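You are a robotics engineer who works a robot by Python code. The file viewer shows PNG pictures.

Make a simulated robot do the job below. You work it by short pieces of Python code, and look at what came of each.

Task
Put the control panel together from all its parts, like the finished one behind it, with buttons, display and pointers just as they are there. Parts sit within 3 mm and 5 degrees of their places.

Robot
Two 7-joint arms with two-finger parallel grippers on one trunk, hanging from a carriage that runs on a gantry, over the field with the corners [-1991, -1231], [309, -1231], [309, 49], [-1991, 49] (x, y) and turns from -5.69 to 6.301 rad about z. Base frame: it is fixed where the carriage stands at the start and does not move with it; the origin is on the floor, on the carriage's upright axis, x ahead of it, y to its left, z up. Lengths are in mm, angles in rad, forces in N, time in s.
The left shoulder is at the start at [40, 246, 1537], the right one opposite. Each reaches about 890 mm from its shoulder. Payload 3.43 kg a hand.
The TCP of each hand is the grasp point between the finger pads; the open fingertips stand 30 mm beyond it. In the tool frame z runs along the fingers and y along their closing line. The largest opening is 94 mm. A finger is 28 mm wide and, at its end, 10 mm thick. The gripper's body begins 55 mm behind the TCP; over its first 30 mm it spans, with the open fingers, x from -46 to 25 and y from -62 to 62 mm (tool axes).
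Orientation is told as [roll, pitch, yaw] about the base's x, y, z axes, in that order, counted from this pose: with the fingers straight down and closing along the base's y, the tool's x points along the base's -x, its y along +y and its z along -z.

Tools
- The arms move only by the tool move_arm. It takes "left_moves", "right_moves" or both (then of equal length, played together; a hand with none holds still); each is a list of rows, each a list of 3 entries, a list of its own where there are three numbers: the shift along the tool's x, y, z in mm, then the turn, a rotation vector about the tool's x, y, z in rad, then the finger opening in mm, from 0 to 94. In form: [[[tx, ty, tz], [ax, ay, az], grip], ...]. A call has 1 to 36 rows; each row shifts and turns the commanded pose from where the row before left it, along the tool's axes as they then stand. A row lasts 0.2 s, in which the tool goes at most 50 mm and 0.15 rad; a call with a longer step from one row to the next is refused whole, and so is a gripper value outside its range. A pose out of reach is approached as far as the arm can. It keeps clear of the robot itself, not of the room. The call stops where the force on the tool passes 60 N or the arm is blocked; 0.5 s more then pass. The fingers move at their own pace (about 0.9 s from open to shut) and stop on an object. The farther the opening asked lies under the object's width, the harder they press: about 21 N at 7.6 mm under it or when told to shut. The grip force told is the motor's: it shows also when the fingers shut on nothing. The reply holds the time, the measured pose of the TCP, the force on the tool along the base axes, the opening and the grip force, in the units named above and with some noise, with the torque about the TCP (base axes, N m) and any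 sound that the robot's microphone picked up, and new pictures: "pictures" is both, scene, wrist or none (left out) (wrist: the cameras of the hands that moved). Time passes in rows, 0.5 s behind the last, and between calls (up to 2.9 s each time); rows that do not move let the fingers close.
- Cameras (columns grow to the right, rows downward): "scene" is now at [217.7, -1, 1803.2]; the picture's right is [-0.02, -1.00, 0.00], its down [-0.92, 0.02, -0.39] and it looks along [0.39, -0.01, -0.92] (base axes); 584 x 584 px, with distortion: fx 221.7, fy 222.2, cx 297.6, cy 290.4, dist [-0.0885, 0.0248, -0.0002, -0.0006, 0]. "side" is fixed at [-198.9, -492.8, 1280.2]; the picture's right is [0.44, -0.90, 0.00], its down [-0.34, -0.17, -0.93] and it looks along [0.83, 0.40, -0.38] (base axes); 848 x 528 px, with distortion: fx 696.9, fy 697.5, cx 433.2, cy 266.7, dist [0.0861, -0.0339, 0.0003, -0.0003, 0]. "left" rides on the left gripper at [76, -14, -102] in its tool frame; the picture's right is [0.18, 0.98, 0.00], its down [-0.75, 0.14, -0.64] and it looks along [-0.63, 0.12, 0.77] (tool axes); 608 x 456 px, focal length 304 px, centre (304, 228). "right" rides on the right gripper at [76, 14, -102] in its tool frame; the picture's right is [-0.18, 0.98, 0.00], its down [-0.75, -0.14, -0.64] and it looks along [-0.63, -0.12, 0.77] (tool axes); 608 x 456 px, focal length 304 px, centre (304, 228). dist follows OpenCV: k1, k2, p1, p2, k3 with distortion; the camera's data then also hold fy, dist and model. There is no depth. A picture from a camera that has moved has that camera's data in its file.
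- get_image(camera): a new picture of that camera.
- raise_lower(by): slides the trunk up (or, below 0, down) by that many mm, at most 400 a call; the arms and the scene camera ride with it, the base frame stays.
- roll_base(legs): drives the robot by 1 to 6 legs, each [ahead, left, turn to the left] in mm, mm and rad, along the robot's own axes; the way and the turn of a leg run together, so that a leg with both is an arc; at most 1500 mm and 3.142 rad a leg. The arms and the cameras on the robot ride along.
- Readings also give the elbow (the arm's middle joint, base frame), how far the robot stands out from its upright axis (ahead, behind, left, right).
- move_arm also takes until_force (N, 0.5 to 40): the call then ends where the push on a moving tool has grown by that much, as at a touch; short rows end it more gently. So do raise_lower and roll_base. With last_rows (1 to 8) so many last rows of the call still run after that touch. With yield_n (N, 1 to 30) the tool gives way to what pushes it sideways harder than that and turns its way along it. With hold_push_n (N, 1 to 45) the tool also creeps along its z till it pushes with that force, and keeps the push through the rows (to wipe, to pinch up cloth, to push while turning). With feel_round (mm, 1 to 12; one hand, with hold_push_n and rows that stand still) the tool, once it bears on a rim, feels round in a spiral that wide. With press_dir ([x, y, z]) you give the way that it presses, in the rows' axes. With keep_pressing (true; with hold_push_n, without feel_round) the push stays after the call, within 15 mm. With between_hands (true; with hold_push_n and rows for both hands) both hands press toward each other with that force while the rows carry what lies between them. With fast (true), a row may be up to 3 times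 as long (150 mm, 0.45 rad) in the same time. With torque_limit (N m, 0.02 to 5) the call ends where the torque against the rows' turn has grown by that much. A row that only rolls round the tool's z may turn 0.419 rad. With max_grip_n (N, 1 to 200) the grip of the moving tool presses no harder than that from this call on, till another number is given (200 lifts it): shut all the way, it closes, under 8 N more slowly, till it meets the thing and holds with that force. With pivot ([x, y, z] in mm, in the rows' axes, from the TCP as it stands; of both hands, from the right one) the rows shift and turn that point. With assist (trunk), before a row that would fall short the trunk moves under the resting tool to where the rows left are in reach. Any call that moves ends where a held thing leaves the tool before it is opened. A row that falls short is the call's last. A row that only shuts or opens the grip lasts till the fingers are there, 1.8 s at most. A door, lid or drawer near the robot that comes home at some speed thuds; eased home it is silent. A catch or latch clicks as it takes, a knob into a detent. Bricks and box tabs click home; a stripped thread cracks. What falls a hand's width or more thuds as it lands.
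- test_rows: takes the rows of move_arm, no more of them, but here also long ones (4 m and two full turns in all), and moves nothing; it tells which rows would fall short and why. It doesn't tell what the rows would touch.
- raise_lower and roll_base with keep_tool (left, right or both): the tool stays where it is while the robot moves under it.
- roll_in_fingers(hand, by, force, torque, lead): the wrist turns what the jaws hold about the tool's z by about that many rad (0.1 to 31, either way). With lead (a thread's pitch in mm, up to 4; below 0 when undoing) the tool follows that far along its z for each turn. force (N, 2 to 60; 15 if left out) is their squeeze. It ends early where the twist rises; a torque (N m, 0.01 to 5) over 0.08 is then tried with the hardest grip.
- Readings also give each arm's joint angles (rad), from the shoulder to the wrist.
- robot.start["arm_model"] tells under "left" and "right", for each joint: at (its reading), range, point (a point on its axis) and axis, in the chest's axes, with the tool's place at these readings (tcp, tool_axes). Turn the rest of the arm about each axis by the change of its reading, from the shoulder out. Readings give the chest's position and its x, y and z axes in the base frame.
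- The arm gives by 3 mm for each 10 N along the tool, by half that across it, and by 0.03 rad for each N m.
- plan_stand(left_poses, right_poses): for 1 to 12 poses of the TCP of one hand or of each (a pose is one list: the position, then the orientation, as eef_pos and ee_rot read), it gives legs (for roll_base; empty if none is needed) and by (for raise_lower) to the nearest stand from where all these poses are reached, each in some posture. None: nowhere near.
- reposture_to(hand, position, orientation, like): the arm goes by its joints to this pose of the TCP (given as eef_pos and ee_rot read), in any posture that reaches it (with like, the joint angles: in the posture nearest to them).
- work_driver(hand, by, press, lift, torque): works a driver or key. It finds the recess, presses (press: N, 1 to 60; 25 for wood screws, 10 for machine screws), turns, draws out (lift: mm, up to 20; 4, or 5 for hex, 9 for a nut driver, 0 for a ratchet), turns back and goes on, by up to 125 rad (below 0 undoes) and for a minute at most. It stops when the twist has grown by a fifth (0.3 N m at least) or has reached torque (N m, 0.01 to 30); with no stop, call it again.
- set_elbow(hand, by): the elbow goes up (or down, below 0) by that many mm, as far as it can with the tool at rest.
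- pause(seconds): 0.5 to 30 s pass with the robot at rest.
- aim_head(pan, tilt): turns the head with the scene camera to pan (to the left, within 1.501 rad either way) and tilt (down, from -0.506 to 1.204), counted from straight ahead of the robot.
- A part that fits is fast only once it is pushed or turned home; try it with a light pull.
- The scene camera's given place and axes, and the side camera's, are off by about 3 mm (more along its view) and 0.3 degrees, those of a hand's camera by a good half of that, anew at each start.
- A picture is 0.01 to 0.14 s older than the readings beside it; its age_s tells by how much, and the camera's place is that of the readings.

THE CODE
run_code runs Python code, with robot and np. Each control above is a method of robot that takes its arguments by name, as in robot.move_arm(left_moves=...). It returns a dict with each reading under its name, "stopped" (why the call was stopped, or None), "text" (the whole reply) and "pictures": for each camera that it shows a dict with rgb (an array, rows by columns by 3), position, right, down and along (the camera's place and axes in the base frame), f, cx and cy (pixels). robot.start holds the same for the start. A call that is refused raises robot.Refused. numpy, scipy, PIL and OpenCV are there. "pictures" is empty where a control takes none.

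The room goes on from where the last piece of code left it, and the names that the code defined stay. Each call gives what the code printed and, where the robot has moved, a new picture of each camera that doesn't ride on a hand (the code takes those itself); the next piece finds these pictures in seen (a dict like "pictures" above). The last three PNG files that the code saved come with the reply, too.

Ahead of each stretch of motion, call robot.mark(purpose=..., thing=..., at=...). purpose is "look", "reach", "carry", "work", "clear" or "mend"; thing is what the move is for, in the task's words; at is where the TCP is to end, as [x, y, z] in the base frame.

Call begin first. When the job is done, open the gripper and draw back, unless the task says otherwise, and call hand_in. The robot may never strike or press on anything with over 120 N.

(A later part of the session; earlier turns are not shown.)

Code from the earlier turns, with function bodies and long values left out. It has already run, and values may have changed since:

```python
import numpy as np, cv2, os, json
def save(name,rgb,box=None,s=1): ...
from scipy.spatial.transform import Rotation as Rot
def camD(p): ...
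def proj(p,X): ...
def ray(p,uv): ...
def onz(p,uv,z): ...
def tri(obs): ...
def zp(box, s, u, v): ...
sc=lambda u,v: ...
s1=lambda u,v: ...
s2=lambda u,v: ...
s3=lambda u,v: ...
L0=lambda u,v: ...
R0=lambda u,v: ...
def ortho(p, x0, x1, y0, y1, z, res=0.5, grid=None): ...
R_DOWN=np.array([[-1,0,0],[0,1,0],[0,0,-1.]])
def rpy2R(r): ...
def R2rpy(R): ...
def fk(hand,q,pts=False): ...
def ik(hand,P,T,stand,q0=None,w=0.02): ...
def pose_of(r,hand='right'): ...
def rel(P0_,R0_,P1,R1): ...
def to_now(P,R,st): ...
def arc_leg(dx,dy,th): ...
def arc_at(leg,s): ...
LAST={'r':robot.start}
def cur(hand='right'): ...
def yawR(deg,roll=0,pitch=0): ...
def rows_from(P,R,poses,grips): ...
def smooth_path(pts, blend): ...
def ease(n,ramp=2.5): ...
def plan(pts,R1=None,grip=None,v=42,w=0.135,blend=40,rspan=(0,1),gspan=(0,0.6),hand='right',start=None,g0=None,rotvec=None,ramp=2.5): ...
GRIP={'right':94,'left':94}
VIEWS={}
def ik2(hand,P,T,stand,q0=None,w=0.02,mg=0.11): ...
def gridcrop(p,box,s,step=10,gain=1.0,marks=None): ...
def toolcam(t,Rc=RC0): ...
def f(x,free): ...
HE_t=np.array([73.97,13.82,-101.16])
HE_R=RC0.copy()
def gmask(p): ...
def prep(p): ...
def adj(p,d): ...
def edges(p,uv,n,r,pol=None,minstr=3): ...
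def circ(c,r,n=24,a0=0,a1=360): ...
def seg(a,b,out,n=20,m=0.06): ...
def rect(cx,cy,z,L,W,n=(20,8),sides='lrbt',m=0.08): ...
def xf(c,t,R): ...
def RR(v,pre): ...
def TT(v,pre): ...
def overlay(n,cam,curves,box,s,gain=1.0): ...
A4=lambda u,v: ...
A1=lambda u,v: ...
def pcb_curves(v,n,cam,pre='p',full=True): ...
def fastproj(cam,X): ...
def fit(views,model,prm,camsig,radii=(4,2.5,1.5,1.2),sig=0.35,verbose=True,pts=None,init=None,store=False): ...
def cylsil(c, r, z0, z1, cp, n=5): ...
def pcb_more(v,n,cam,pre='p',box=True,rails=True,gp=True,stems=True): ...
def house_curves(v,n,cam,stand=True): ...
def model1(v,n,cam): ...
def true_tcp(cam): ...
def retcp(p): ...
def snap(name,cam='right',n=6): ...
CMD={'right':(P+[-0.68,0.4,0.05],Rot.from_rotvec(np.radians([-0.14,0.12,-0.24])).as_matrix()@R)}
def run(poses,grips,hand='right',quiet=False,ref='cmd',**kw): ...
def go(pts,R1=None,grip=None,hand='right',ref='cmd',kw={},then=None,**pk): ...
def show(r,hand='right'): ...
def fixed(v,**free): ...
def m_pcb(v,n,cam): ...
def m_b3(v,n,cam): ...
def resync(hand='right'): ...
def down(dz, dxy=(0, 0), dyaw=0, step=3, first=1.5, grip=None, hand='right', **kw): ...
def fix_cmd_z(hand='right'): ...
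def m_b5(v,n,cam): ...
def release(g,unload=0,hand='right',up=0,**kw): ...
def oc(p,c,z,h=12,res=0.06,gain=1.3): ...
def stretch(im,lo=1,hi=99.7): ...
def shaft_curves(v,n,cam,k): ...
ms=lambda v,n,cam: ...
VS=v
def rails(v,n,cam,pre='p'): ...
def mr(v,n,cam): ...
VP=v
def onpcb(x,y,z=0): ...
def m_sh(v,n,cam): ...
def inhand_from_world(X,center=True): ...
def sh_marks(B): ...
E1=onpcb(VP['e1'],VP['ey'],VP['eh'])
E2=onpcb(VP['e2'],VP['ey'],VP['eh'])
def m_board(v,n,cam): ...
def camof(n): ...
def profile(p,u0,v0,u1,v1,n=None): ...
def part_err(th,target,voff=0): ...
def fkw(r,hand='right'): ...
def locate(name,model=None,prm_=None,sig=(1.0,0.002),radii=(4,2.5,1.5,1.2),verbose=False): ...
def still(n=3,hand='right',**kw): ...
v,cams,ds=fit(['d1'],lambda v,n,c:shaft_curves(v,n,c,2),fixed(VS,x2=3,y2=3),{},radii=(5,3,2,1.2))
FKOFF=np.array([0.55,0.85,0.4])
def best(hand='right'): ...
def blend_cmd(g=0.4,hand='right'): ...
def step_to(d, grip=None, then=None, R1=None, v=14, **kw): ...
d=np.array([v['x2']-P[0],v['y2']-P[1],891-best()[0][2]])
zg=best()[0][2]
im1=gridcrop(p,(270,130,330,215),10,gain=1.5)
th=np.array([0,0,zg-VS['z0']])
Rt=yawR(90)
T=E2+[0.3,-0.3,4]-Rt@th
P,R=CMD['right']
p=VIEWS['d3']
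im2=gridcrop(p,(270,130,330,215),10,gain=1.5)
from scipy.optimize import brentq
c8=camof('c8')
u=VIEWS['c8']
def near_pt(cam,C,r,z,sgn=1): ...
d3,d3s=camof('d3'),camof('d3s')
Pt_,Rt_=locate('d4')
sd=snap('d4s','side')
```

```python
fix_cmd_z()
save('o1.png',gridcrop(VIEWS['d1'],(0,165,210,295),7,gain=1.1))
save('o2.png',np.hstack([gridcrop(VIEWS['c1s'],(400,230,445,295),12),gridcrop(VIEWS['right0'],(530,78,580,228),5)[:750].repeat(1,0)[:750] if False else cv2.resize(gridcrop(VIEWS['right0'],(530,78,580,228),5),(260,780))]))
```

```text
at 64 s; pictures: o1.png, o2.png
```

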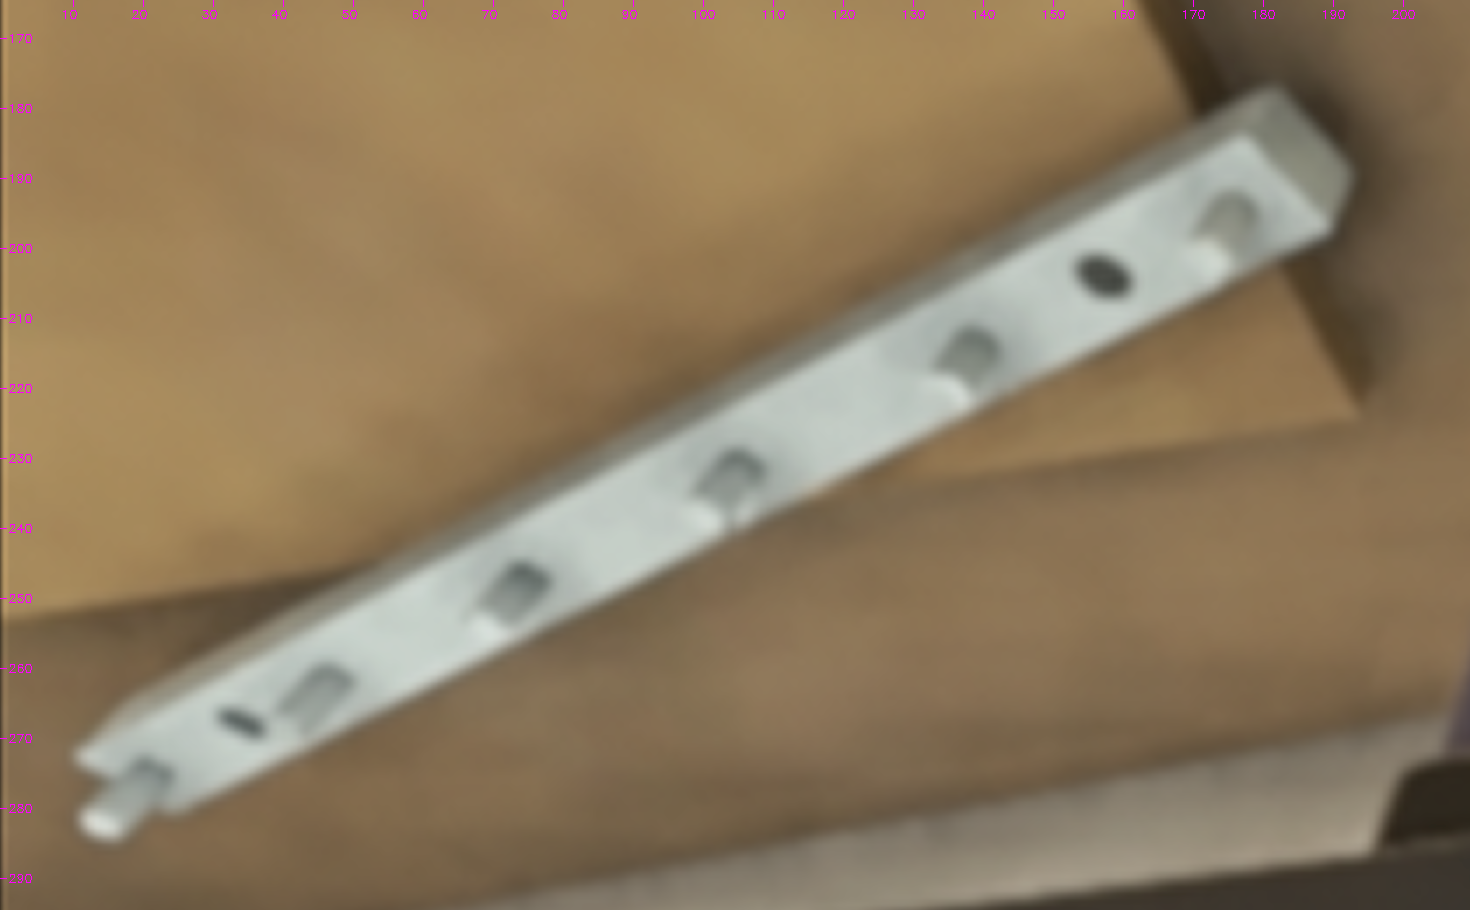

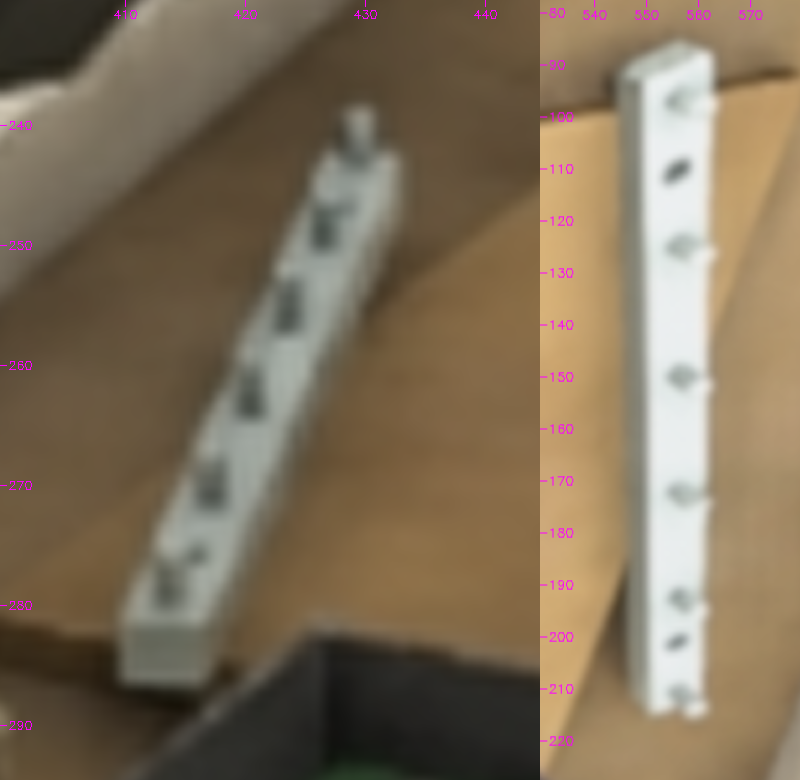

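```python
def box_curves(cp,L,W,H,n=(24,4),polo=None,poli=None,cx=0,cy=0,z=0,m=0.08):
    # box with its top face at z; silhouette edges, plus inner top edges when poli is given
    o=[]
    for s_,vis in (('l',cp[0]<cx-L/2),('r',cp[0]>cx+L/2),('b',cp[1]<cy-W/2),('t',cp[1]>cy+W/2)):
        o.append((rect(cx,cy,z-H if vis else z,L,W,n,s_,m),polo))
        if vis and poli is not None: o.append((rect(cx,cy,z,L,W,n,s_,m),poli))
    return o
def lg_curves(v,n,cam):
    t,R=TT(v,'l'),RR(v,'l'); cp=R.T@(cam['position']-t)
    o=box_curves(cp,v['lL'],v['lW'],v['lH'],polo=(-0.2,-0.5,-1),poli=-1)
    if not n.endswith('s'):
        for x in(-v['lh'],v['lh']): o.append((circ((x,v['lhy'],0),v['lhr'],12),1))
        for k in range(6):
            x=(k-2.5)*v['lp']; a=np.degrees(np.arctan2(cp[1],cp[0]-x))
            o.append((circ((x,v['lpy'],0),v['lpr'],7,a-80,a+80),1))
    return [(xf(c,t,R),pol) for c,pol in o]
print(tri([(camof('d1'),(157,203.8)),(camof('c1s'),(415.8,275.8)),(camof('right0'),(556,110.3))]))
print(tri([(camof('d1'),(34,267.8)),(camof('c1s'),(428.3,246.8)),(camof('right0'),(556,201))]))
print(tri([(camof('d1'),(14,282)),(camof('c1s'),(429.5,239))]))
h1=onz(camof('d1'),(157,203.8),856); h2=onz(camof('d1'),(34,267.8),856); print(h1,h2)
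c=(h1+h2)/2; lp=dict(lx=(c[0],4),ly=(c[1],4),lz=(856,3),la=(np.degrees(np.arctan2(*(h2-h1)[1::-1])),3),lry=(0,1),lL=(174,4),lW=(11,2),lH=(8,2),lh=(64,1),lhy=(0,1),lhr=(2.2,0.5),lp=(32,0.2),lpy=(0,0),lpr=(2,0.5))
vw=['d1','c2','c1s','a4','a1','right0','left0']
v,cams,ds=fit(vw,lg_curves,lp,{'d1':(0.7,0.002),'right0':(0.8,0.002)},radii=(4,3,2,1.2)); VL=v
save('o1.png',overlay('d1',cams['d1'],lg_curves(v,'d1',cams['d1']),(0,165,210,295),7))
```

```text
(array([683.52, -34.54, 858.26]), array([ 0.36, -0.3 , -0.61, -0.73, -0.22,  0.55]))
(array([802.55,   2.14, 859.74]), array([ 0.11, -0.41, -0.55, -0.77, -0.07,  0.27]))
(array([820.56,   8.42, 865.83]), array([-0.09, -0.15, -0.42, -0.12]))
[685.47 -33.04 856.  ] [808.5    5.62 856.  ]
lx=746.67(0.20)  ly=-14.80(0.11)  lz=855.76(0.15)  la=17.36(0.06)  lry=-0.06(0.13)  lL=172.91(0.53)  lW=11.62(0.08)  lH=0.11(0.15)  lh=64.05(0.22)  lhy=-0.09(0.09)  lhr=2.22(0.06)  lp=32.02(0.10)  lpr=1.83(0.06)
   d1 149 med|r| 0.13 [ 0.38 -0.81 -0.37 -1.3   0.66 -0.05]
   c2 77 med|r| 0.36 
   c1s 84 med|r| 0.12 
   a4 149 med|r| 0.16 
   a1 149 med|r| 0.21 
   right0 149 med|r| 0.12 [ 0.07 -0.96  0.23 -1.   -1.98 -1.34]
   left0 72 med|r| 0.11
at 64 s; pictures: o1.png
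```

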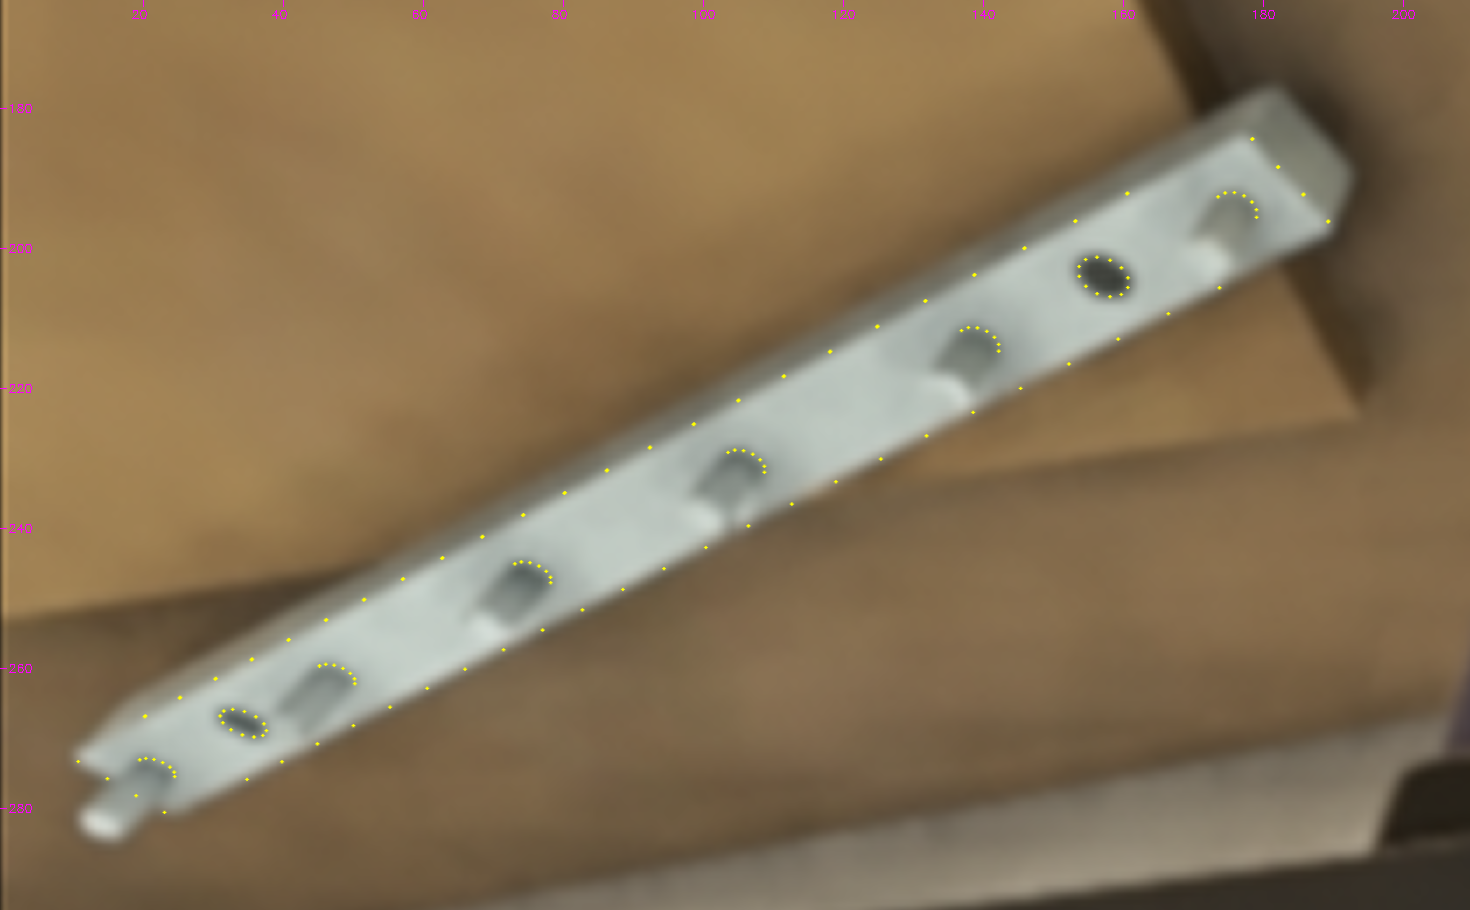

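```python
VL['lH']=8.0
robot.mark(purpose='clear',thing='knob shaft',at=[374,-134,950])
r=run(*release(24))
P,R=best(); CMD['right']=(0.5*(P+CMD['right'][0]),CMD['right'][1])
robot.mark(purpose='reach',thing='light guide',at=[746.7,-14.8,881])
P,R=CMD['right']
r=go([(P[0],P[1],957),(VL['lx'],VL['ly'],945),(VL['lx'],VL['ly'],906)],yawR(VL['la']),v=45,blend=22,rspan=(0.1,0.92))
p=snap('e1'); sd=snap('e1s','side')
save('w.png',p['rgb'],None,2)
def lg_curves(v,n,cam):
    t,R=TT(v,'l'),RR(v,'l'); cp=R.T@(cam['position']-t)
    o=[(rect(0,0,0,v['lL'],v['lW'],(40,4),m=0.03),-1)]
    if not n.endswith('s'):
        for x in(-v['lh'],v['lh']): o.append((circ((x,0,0),v['lhr'],12),1))
        for k in range(6):
            x=(k-2.5)*v['lp']; a=np.degrees(np.arctan2(cp[1],cp[0]-x))
            o.append((circ((x,0,0),v['lpr'],7,a-80,a+80),1))
    return [(xf(c,t,R),pol) for c,pol in o]
v,cams,ds=fit(['e1'],lg_curves,fixed(VL,lx=3,ly=3,la=2,lz=0.7),{},radii=(5,3,2,1.2))
P,R=cur(); print('rel',TT(v,'l')-P,v['la']-np.degrees(R2rpy(R)[2]))
save('o1.png',overlay('e1',cams['e1'],lg_curves(v,'e1',cams['e1']),(220,0,400,270),4))
```

```text
t 64.8 P [ 373.4 -135.2  919.1] rpy [-0.34 -0.11 90.07] F [0.6, 0.1, -0.7] M [0.0, -0.01, 0.03] open 23.5 grip 0.2 stop None
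   rows 1 to target [-0.82 -2.23 -0.4 ] [ 0.11 -0.34  0.07] to cmd [-0.82 -2.23 -0.4 ] [ 0.11 -0.34  0.07] q [-0.194, 0.48, -1.297, 1.838, 0.265, -1.321, 0.798] chest z 1536.7
t 68.0 P [746.9 -13.6 903.9] rpy [-0.29  0.   17.7 ] F [0.5, -0.3, -0.4] M [-0.01, 0.0, 0.01] open 23.5 grip 0.1 stop None
   rows 14 to target [ 0.23  1.2  -2.1 ] [-0.27 -0.09  0.35] to cmd [ 0.23  1.2  -2.1 ] [-0.27 -0.09  0.35] q [-0.234, -0.106, 0.443, 1.614, -0.009, -1.361, 0.546] chest z 1536.7
lx=745.42(0.12)  ly=-13.67(0.05)  lz=855.98(0.22)  la=17.47(0.05)
   e1 117 med|r| 0.19 
rel [ -1.48  -0.07 -47.92] -0.23089113286088292
at 68 s; pictures: scene, side, w.png, o1.png
```

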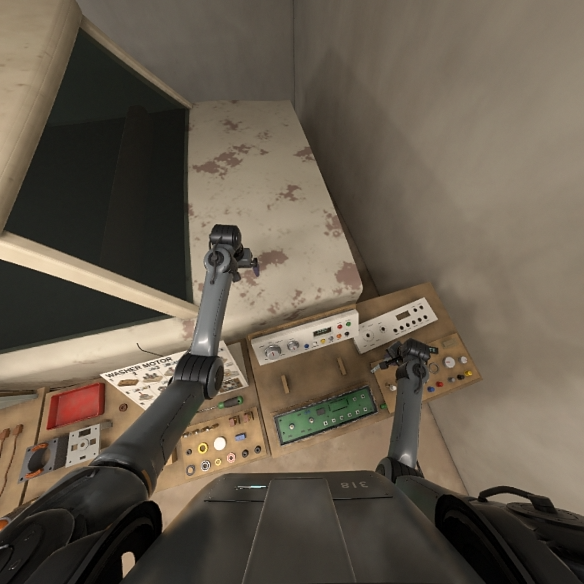

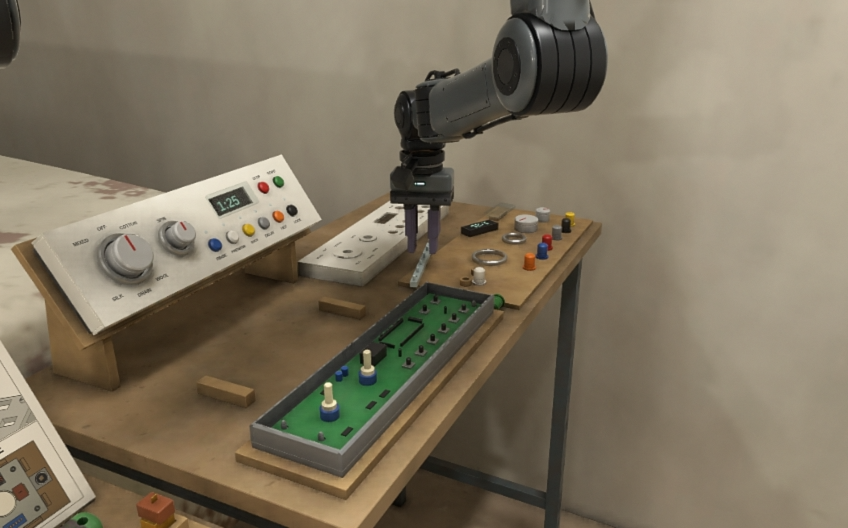

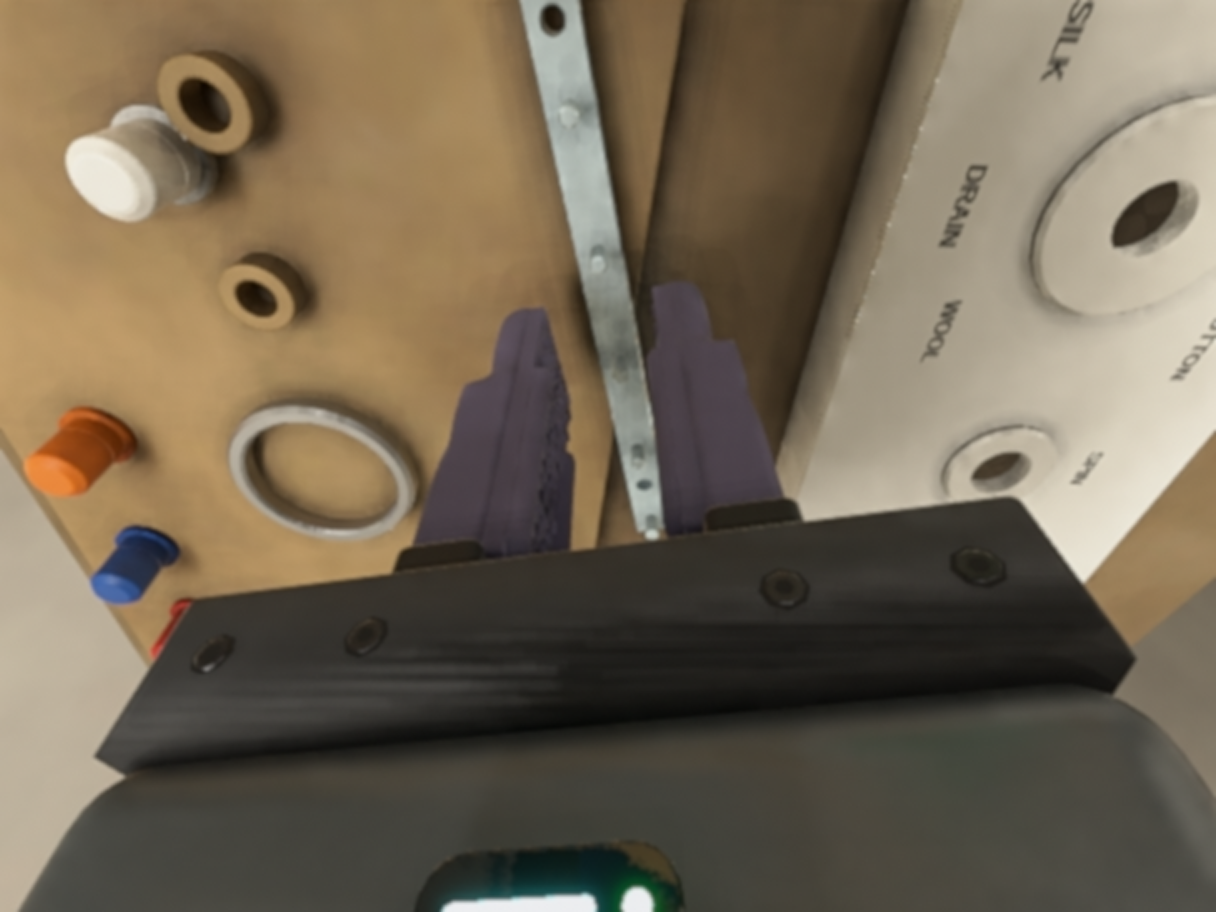

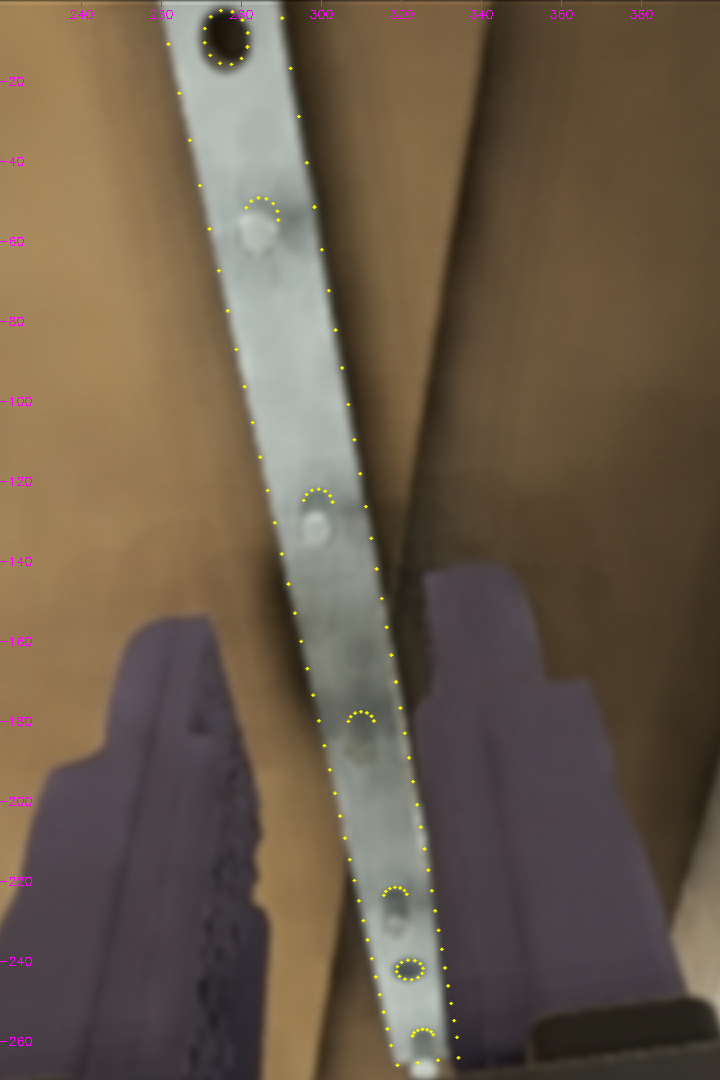

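```python
P,R=cur(); d=TT(v,'l')-P+[0,0,25.4]; blend_cmd(0.5)
r=step_to(d,then=0)
p=snap('e2'); P,R=cur()
def inhand_fit(name,model,V,pre,t_tool,R_tool,free,radii=(4,2.5,1.5,1.2),verbose=True):
    # fit a part's pose in the tool frame (no robot readings involved)
    p=VIEWS[name]; q=dict(p); c=toolcam(HE_t,HE_R)
    F=R_DOWN  # tool frame turned z-up
    q.update(position=F@c['position'],right=F@c['right'],down=F@c['down'],along=F@c['along']); q.pop('d',None); VIEWS[name+'_t']=q
    t=F@np.array(t_tool,float); e=Rot.from_matrix(F@R_tool).as_euler('xyz',degrees=True)
    V=dict(V); V.update({pre+'x':t[0],pre+'y':t[1],pre+'z':t[2],pre+'rx':e[0],pre+'ry':e[1],pre+'a':e[2]})
    v,cams,ds=fit([name+'_t'],model,fixed(V,**{pre+k:s for k,s in free.items()}),{},radii=radii,verbose=verbose)
    return F.T@TT(v,pre),F.T@RR(v,pre),v,cams[name+'_t']
th,Rh,v2,c2=inhand_fit('e2',lg_curves,VL,'l',[0,0,best()[0][2]-855.9],R_DOWN.T,dict(x=2,y=0.5,z=0.7,a=0.5,ry=0.5))
print(th)
im1=overlay('e2_t',c2,lg_curves(v2,'e2',c2),(220,0,400,270),4)
G=onpcb((VP['g1']+VP['g2'])/2,VP['gy'],0); print(G,VP['g2']-VP['g1'])
Rt=Rot.from_euler('z',VP['pa'],degrees=True).as_matrix()@Rh.T
T=G+[0,0,8+15]-Rt@th; print(T,np.degrees(R2rpy(Rt)))
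robot.mark(purpose='carry',thing='light guide',at=(T-[0,0,14]).round(1).tolist())
P,R=CMD['right']
r=go([(P[0],P[1],935),(T[0],T[1],940),T],Rt,v=40,blend=22,rspan=(0.12,0.88))
Pt_,Rt_=locate('e3',verbose=True); sd=snap('e3s','side')
th3,Rh3,v2,c2=inhand_fit('e3',lg_curves,VL,'l',th,Rh,dict(x=2,y=0.5,z=0.7,a=0.5,ry=0.5))
print('guide - seat',Pt_+Rt_@th3-G-[0,0,8],Rot.from_matrix(Rt_@Rh3).as_euler('xyz',degrees=True))
save('o1.png',np.hstack([im1,overlay('e3_t',c2,lg_curves(v2,'e3',c2),(220,0,400,270),4)]))
save('w.png',overlay('e3',camof('e3'),m_board(VP,'e3',camof('e3')),(100,0,508,280),3))
save('o2.png',gridcrop(sd,(370,270,480,370),10,gain=1.3))
```

```text
t 69.4 P [744.1 -13.9 882. ] rpy [-0.17  0.   17.7 ] F [0.5, -0.4, 0.1] M [-0.01, 0.01, 0.0] open 9.9 grip 21.0 stop None
   rows 3 to target [-1.51  0.13 -0.61] [-0.02 -0.01  0.2 ] to cmd [-1.51  0.13 -0.61] [-0.02 -0.01  0.2 ] q [-0.218, -0.099, 0.44, 1.534, -0.005, -1.297, 0.546] chest z 1536.7
lx=0.76(0.13)  ly=-0.04(0.13)  lz=-26.11(0.43)  la=-0.20(0.16)  lry=-0.14(0.46)
   e2_t 48 med|r| 0.23 
[-0.76 -0.04 26.11]
[ 501.25 -138.67  867.56] 128.2375530407837
[ 500.54 -138.63  916.67] [0.   0.14 0.17]
t 72.1 P [ 499.1 -140.1  916.9] rpy [-0.11  0.63  0.4 ] F [0.2, -0.4, -0.1] M [-0.02, 0.01, -0.01] open 9.9 grip 21.1 stop None
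   rows 11 to target [-1.44 -1.47  0.23] [-0.12  0.49  0.23] to cmd [-1.44 -1.47  0.23] [-0.12  0.49  0.23] q [-0.833, -0.068, -0.258, 1.941, 0.501, -1.082, 0.969] chest z 1537.2

   e3 84 med|r| 0.24 [-0.94  0.13 -0.81  0.43  0.78  0.15]
lx=0.71(0.13)  ly=0.04(0.14)  lz=-25.90(0.42)  la=-0.13(0.16)  lry=-0.03(0.46)
   e3_t 47 med|r| 0.19 
guide - seat [-2.76 -1.25 14.56] [-0.09  0.64  0.28]
at 72 s; pictures: scene, side, o1.png, w.png, o2.png
```

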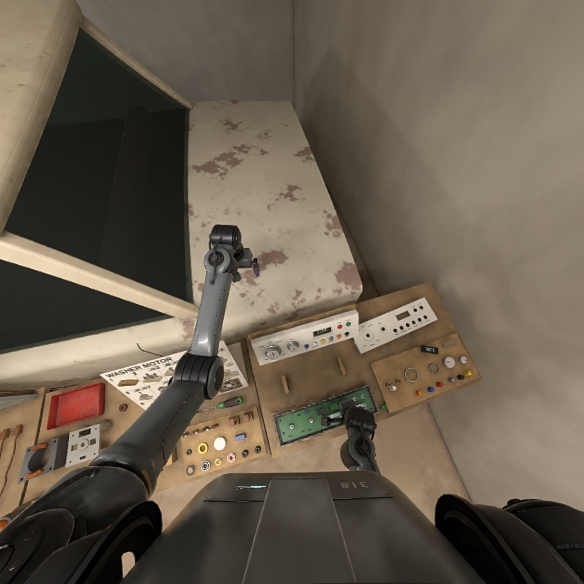

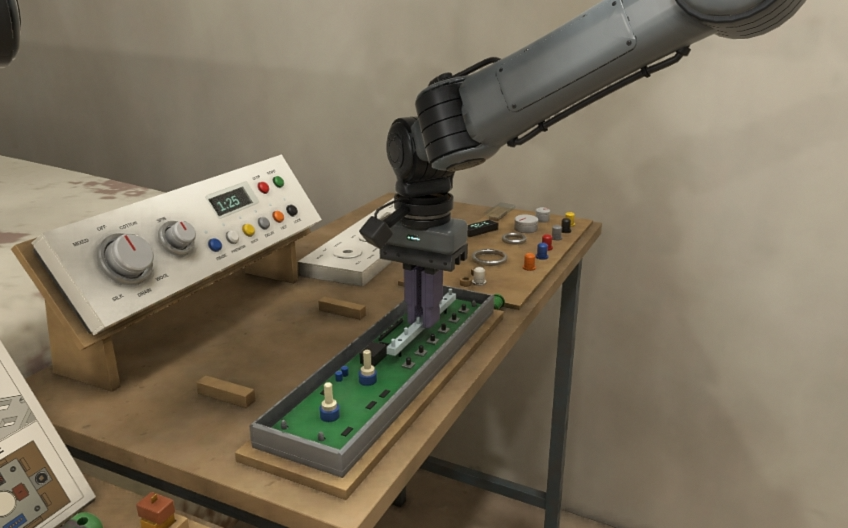

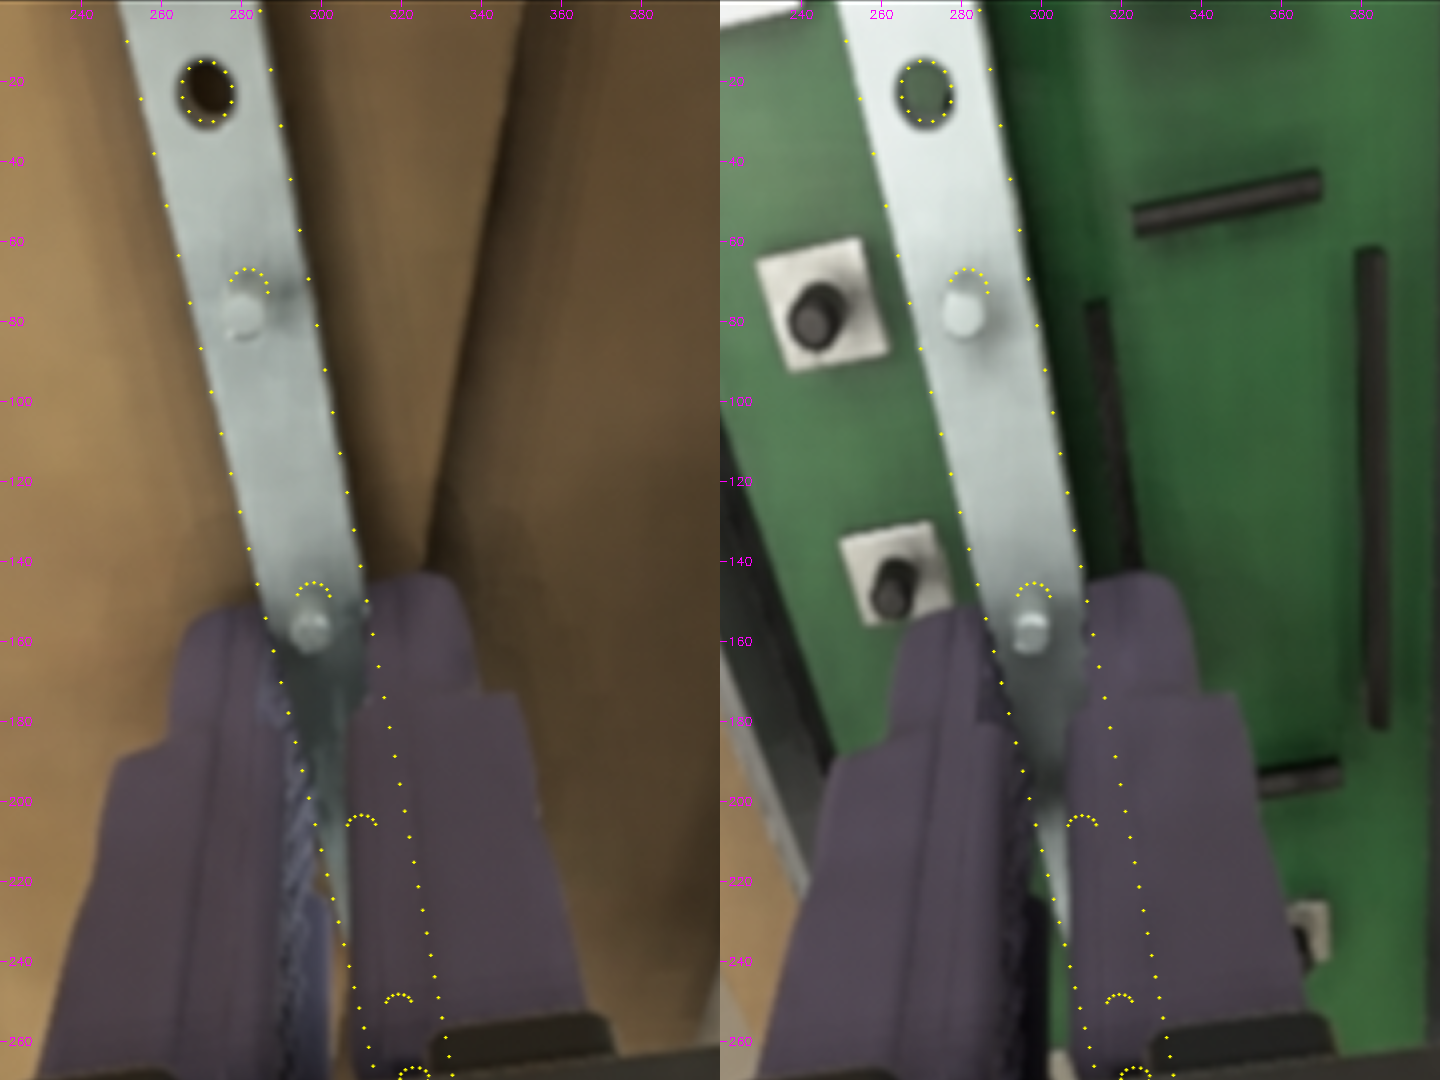

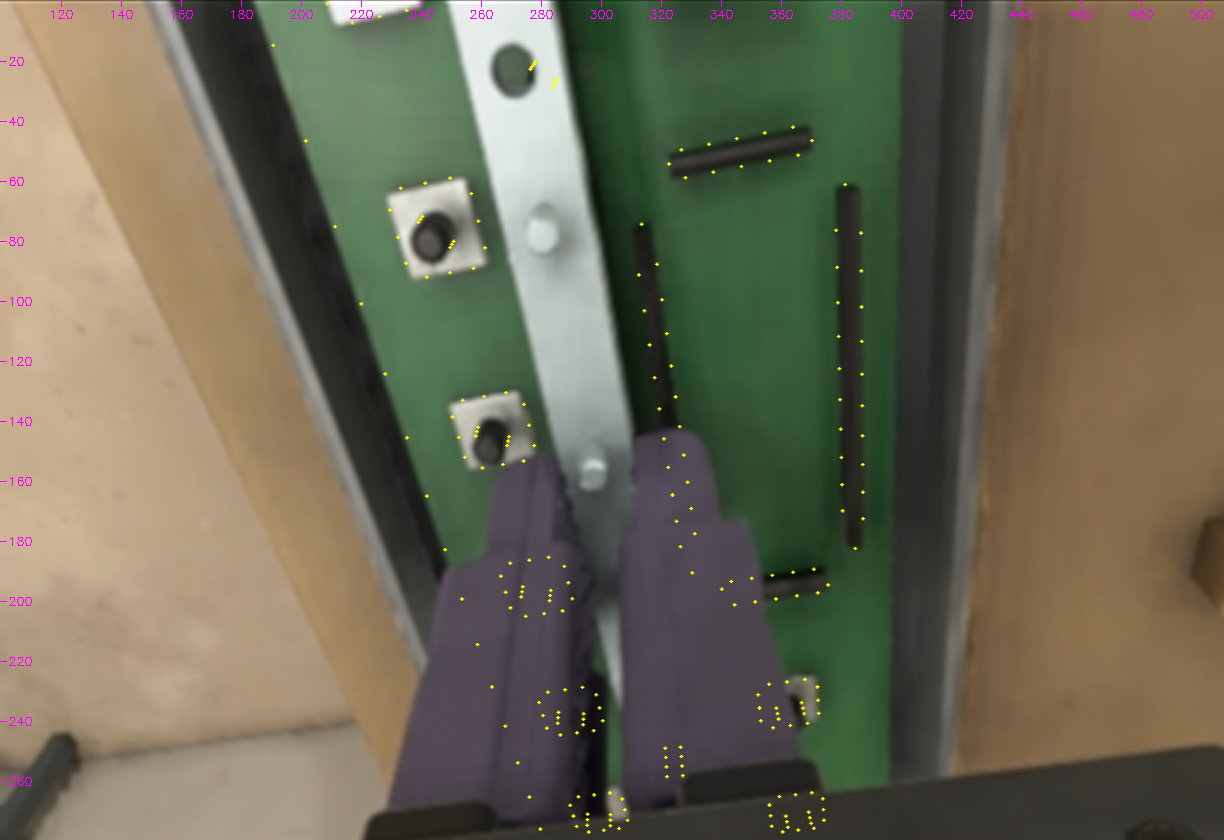

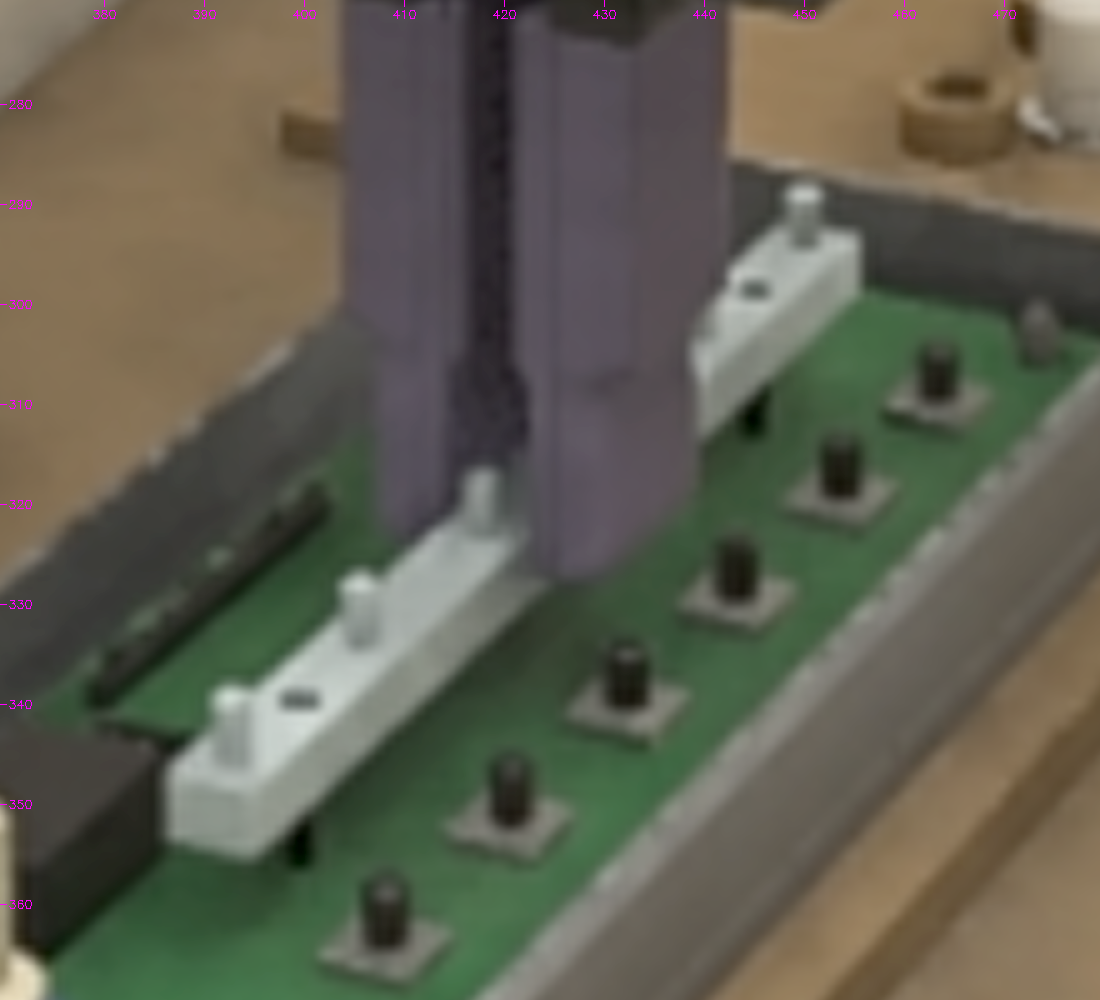

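```python
def nudge(d,rot=(0,0,0),pivot=None,n=2,grip=None,**kw):
    # shift the commanded pose by d and turn it (deg, base axes) about the point pivot (tool frame)
    P,R=CMD['right']; Q=Rot.from_rotvec(np.radians(rot)).as_matrix(); pv=np.zeros(3) if pivot is None else np.array(pivot,float)
    R1=Q@R; P1=P+R@pv-R1@pv+np.array(d,float)
    poses=[]
    for i in range(1,n+1):
        f=i/n; g=min(1,2*f) if n>1 else 1
        poses.append((np.r_[P[:2]+g*(P1-P)[:2],P[2]+f*(P1-P)[2]],Rot.from_rotvec(np.radians(rot)*g).as_matrix()@R))
    return run(poses,[GRIP['right'] if grip is None else grip]*n,**kw)
VL['lhr']=2.5; th,Rh=th3,Rh3
r=nudge((2.3,1.1,-3),(0,-0.4,-0.2),pivot=th)
Pt_,Rt_=locate('e4',verbose=True)
print('guide - seat',Pt_+Rt_@th-G-[0,0,8],Rot.from_matrix(Rt_@Rh).as_euler('xyz',degrees=True))
sd=snap('e4s','side')
save('o1.png',np.hstack([gridcrop(VIEWS['e4'],(245,0,300,50),14),gridcrop(sd,(380,285,460,365),9,gain=1.3)[:700]]))
```

```text
t 72.9 P [ 500.9 -138.6  911.6] rpy [ 0.23 -0.17 -0.17] F [0.5, 0.6, 0.0] M [-0.01, -0.01, 0.0] open 9.9 grip 21.1 stop None
   rows 2 to target [-1.76 -1.07 -2.07] [ 0.23  0.09 -0.14] to cmd [-1.76 -1.07 -2.07] [ 0.23  0.09 -0.14] q [-0.826, -0.072, -0.253, 1.927, 0.503, -1.066, 0.974] chest z 1537.2

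   e4 92 med|r| 0.36 [-0.59 -0.33  0.2   0.24 -0.12 -0.57]
guide - seat [-0.15 -0.14 10.34] [ 0.24 -0.21 -0.33]
at 73 s; pictures: scene, side, o1.png
```

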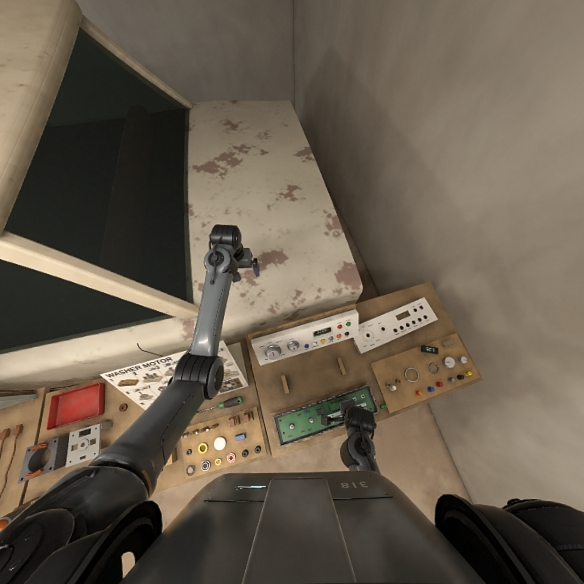

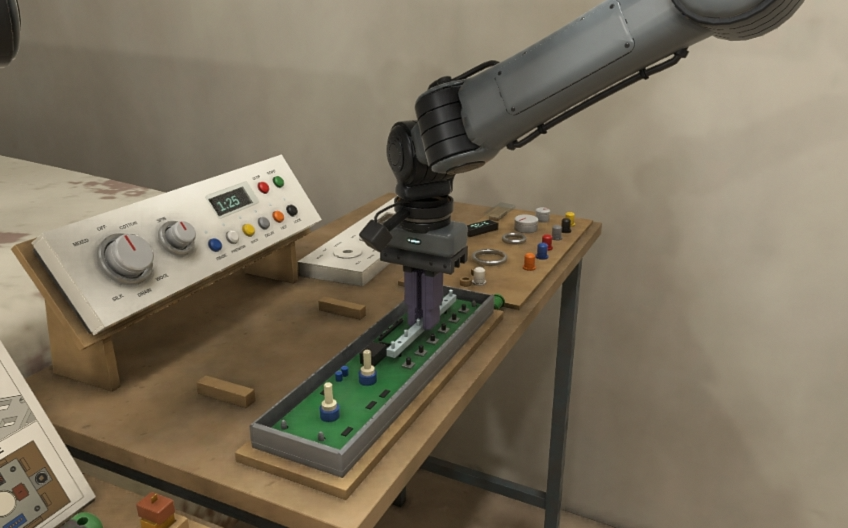

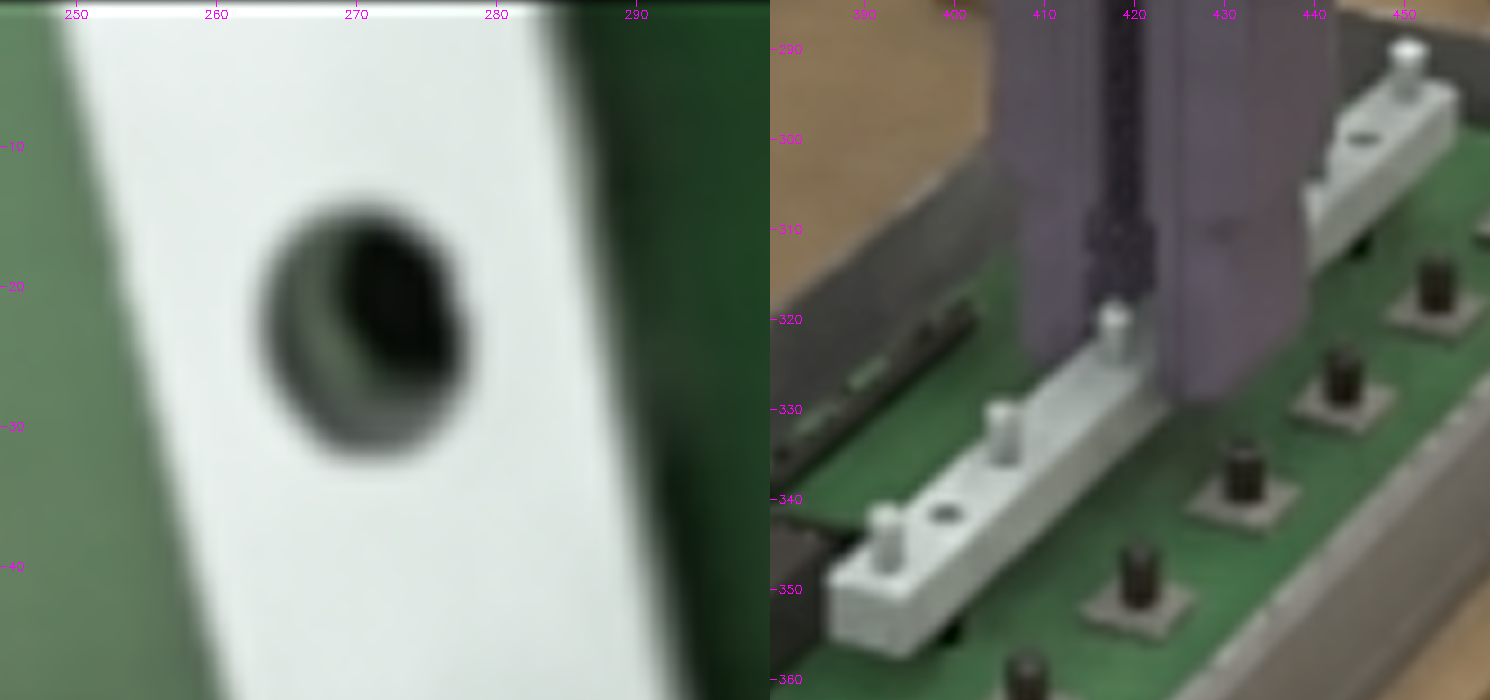

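```python
r=down(13,(0,0),step=2.5,first=1.5,until_force=5)
Pt_,Rt_=locate('e5',verbose=True)
print('guide - seat',Pt_+Rt_@th-G-[0,0,8],Rot.from_matrix(Rt_@Rh).as_euler('xyz',degrees=True))
sd=snap('e5s','side')
save('o1.png',np.hstack([gridcrop(VIEWS['e5'],(245,0,300,50),14),gridcrop(sd,(380,290,460,370),9,gain=1.3)[:700]]))
```

```text
t 74.8 P [ 502.6 -137.4  902.7] rpy [ 0.11 -0.06  0.11] F [0.1, -0.8, 0.6] M [0.0, 0.02, -0.01] open 9.9 grip 21.5 stop stopped in row 6 (right hand): the force on the tool changed by as much as was asked; the commanded pose now lies on the row's line, as far along as the tool got
   >> stopped in row 6 (right hand): the force on the tool changed by as much as was asked; the commanded pose now lies on the row's line, as far along as the tool got
   rows 6 to target [-0.06  0.13  2.03] [0.11 0.21 0.15] to cmd [-0.06  0.13  2.03] [0.11 0.21 0.15] q [-0.815, -0.084, -0.232, 1.895, 0.469, -1.052, 0.983] chest z 1537.1

   e5 86 med|r| 0.33 [-1.6  -1.39  0.07 -0.2   0.5  -0.88]
guide - seat [ 0.41 -0.12  1.27] [ 0.1  -0.06 -0.07]
at 75 s; pictures: scene, side, o1.png
```

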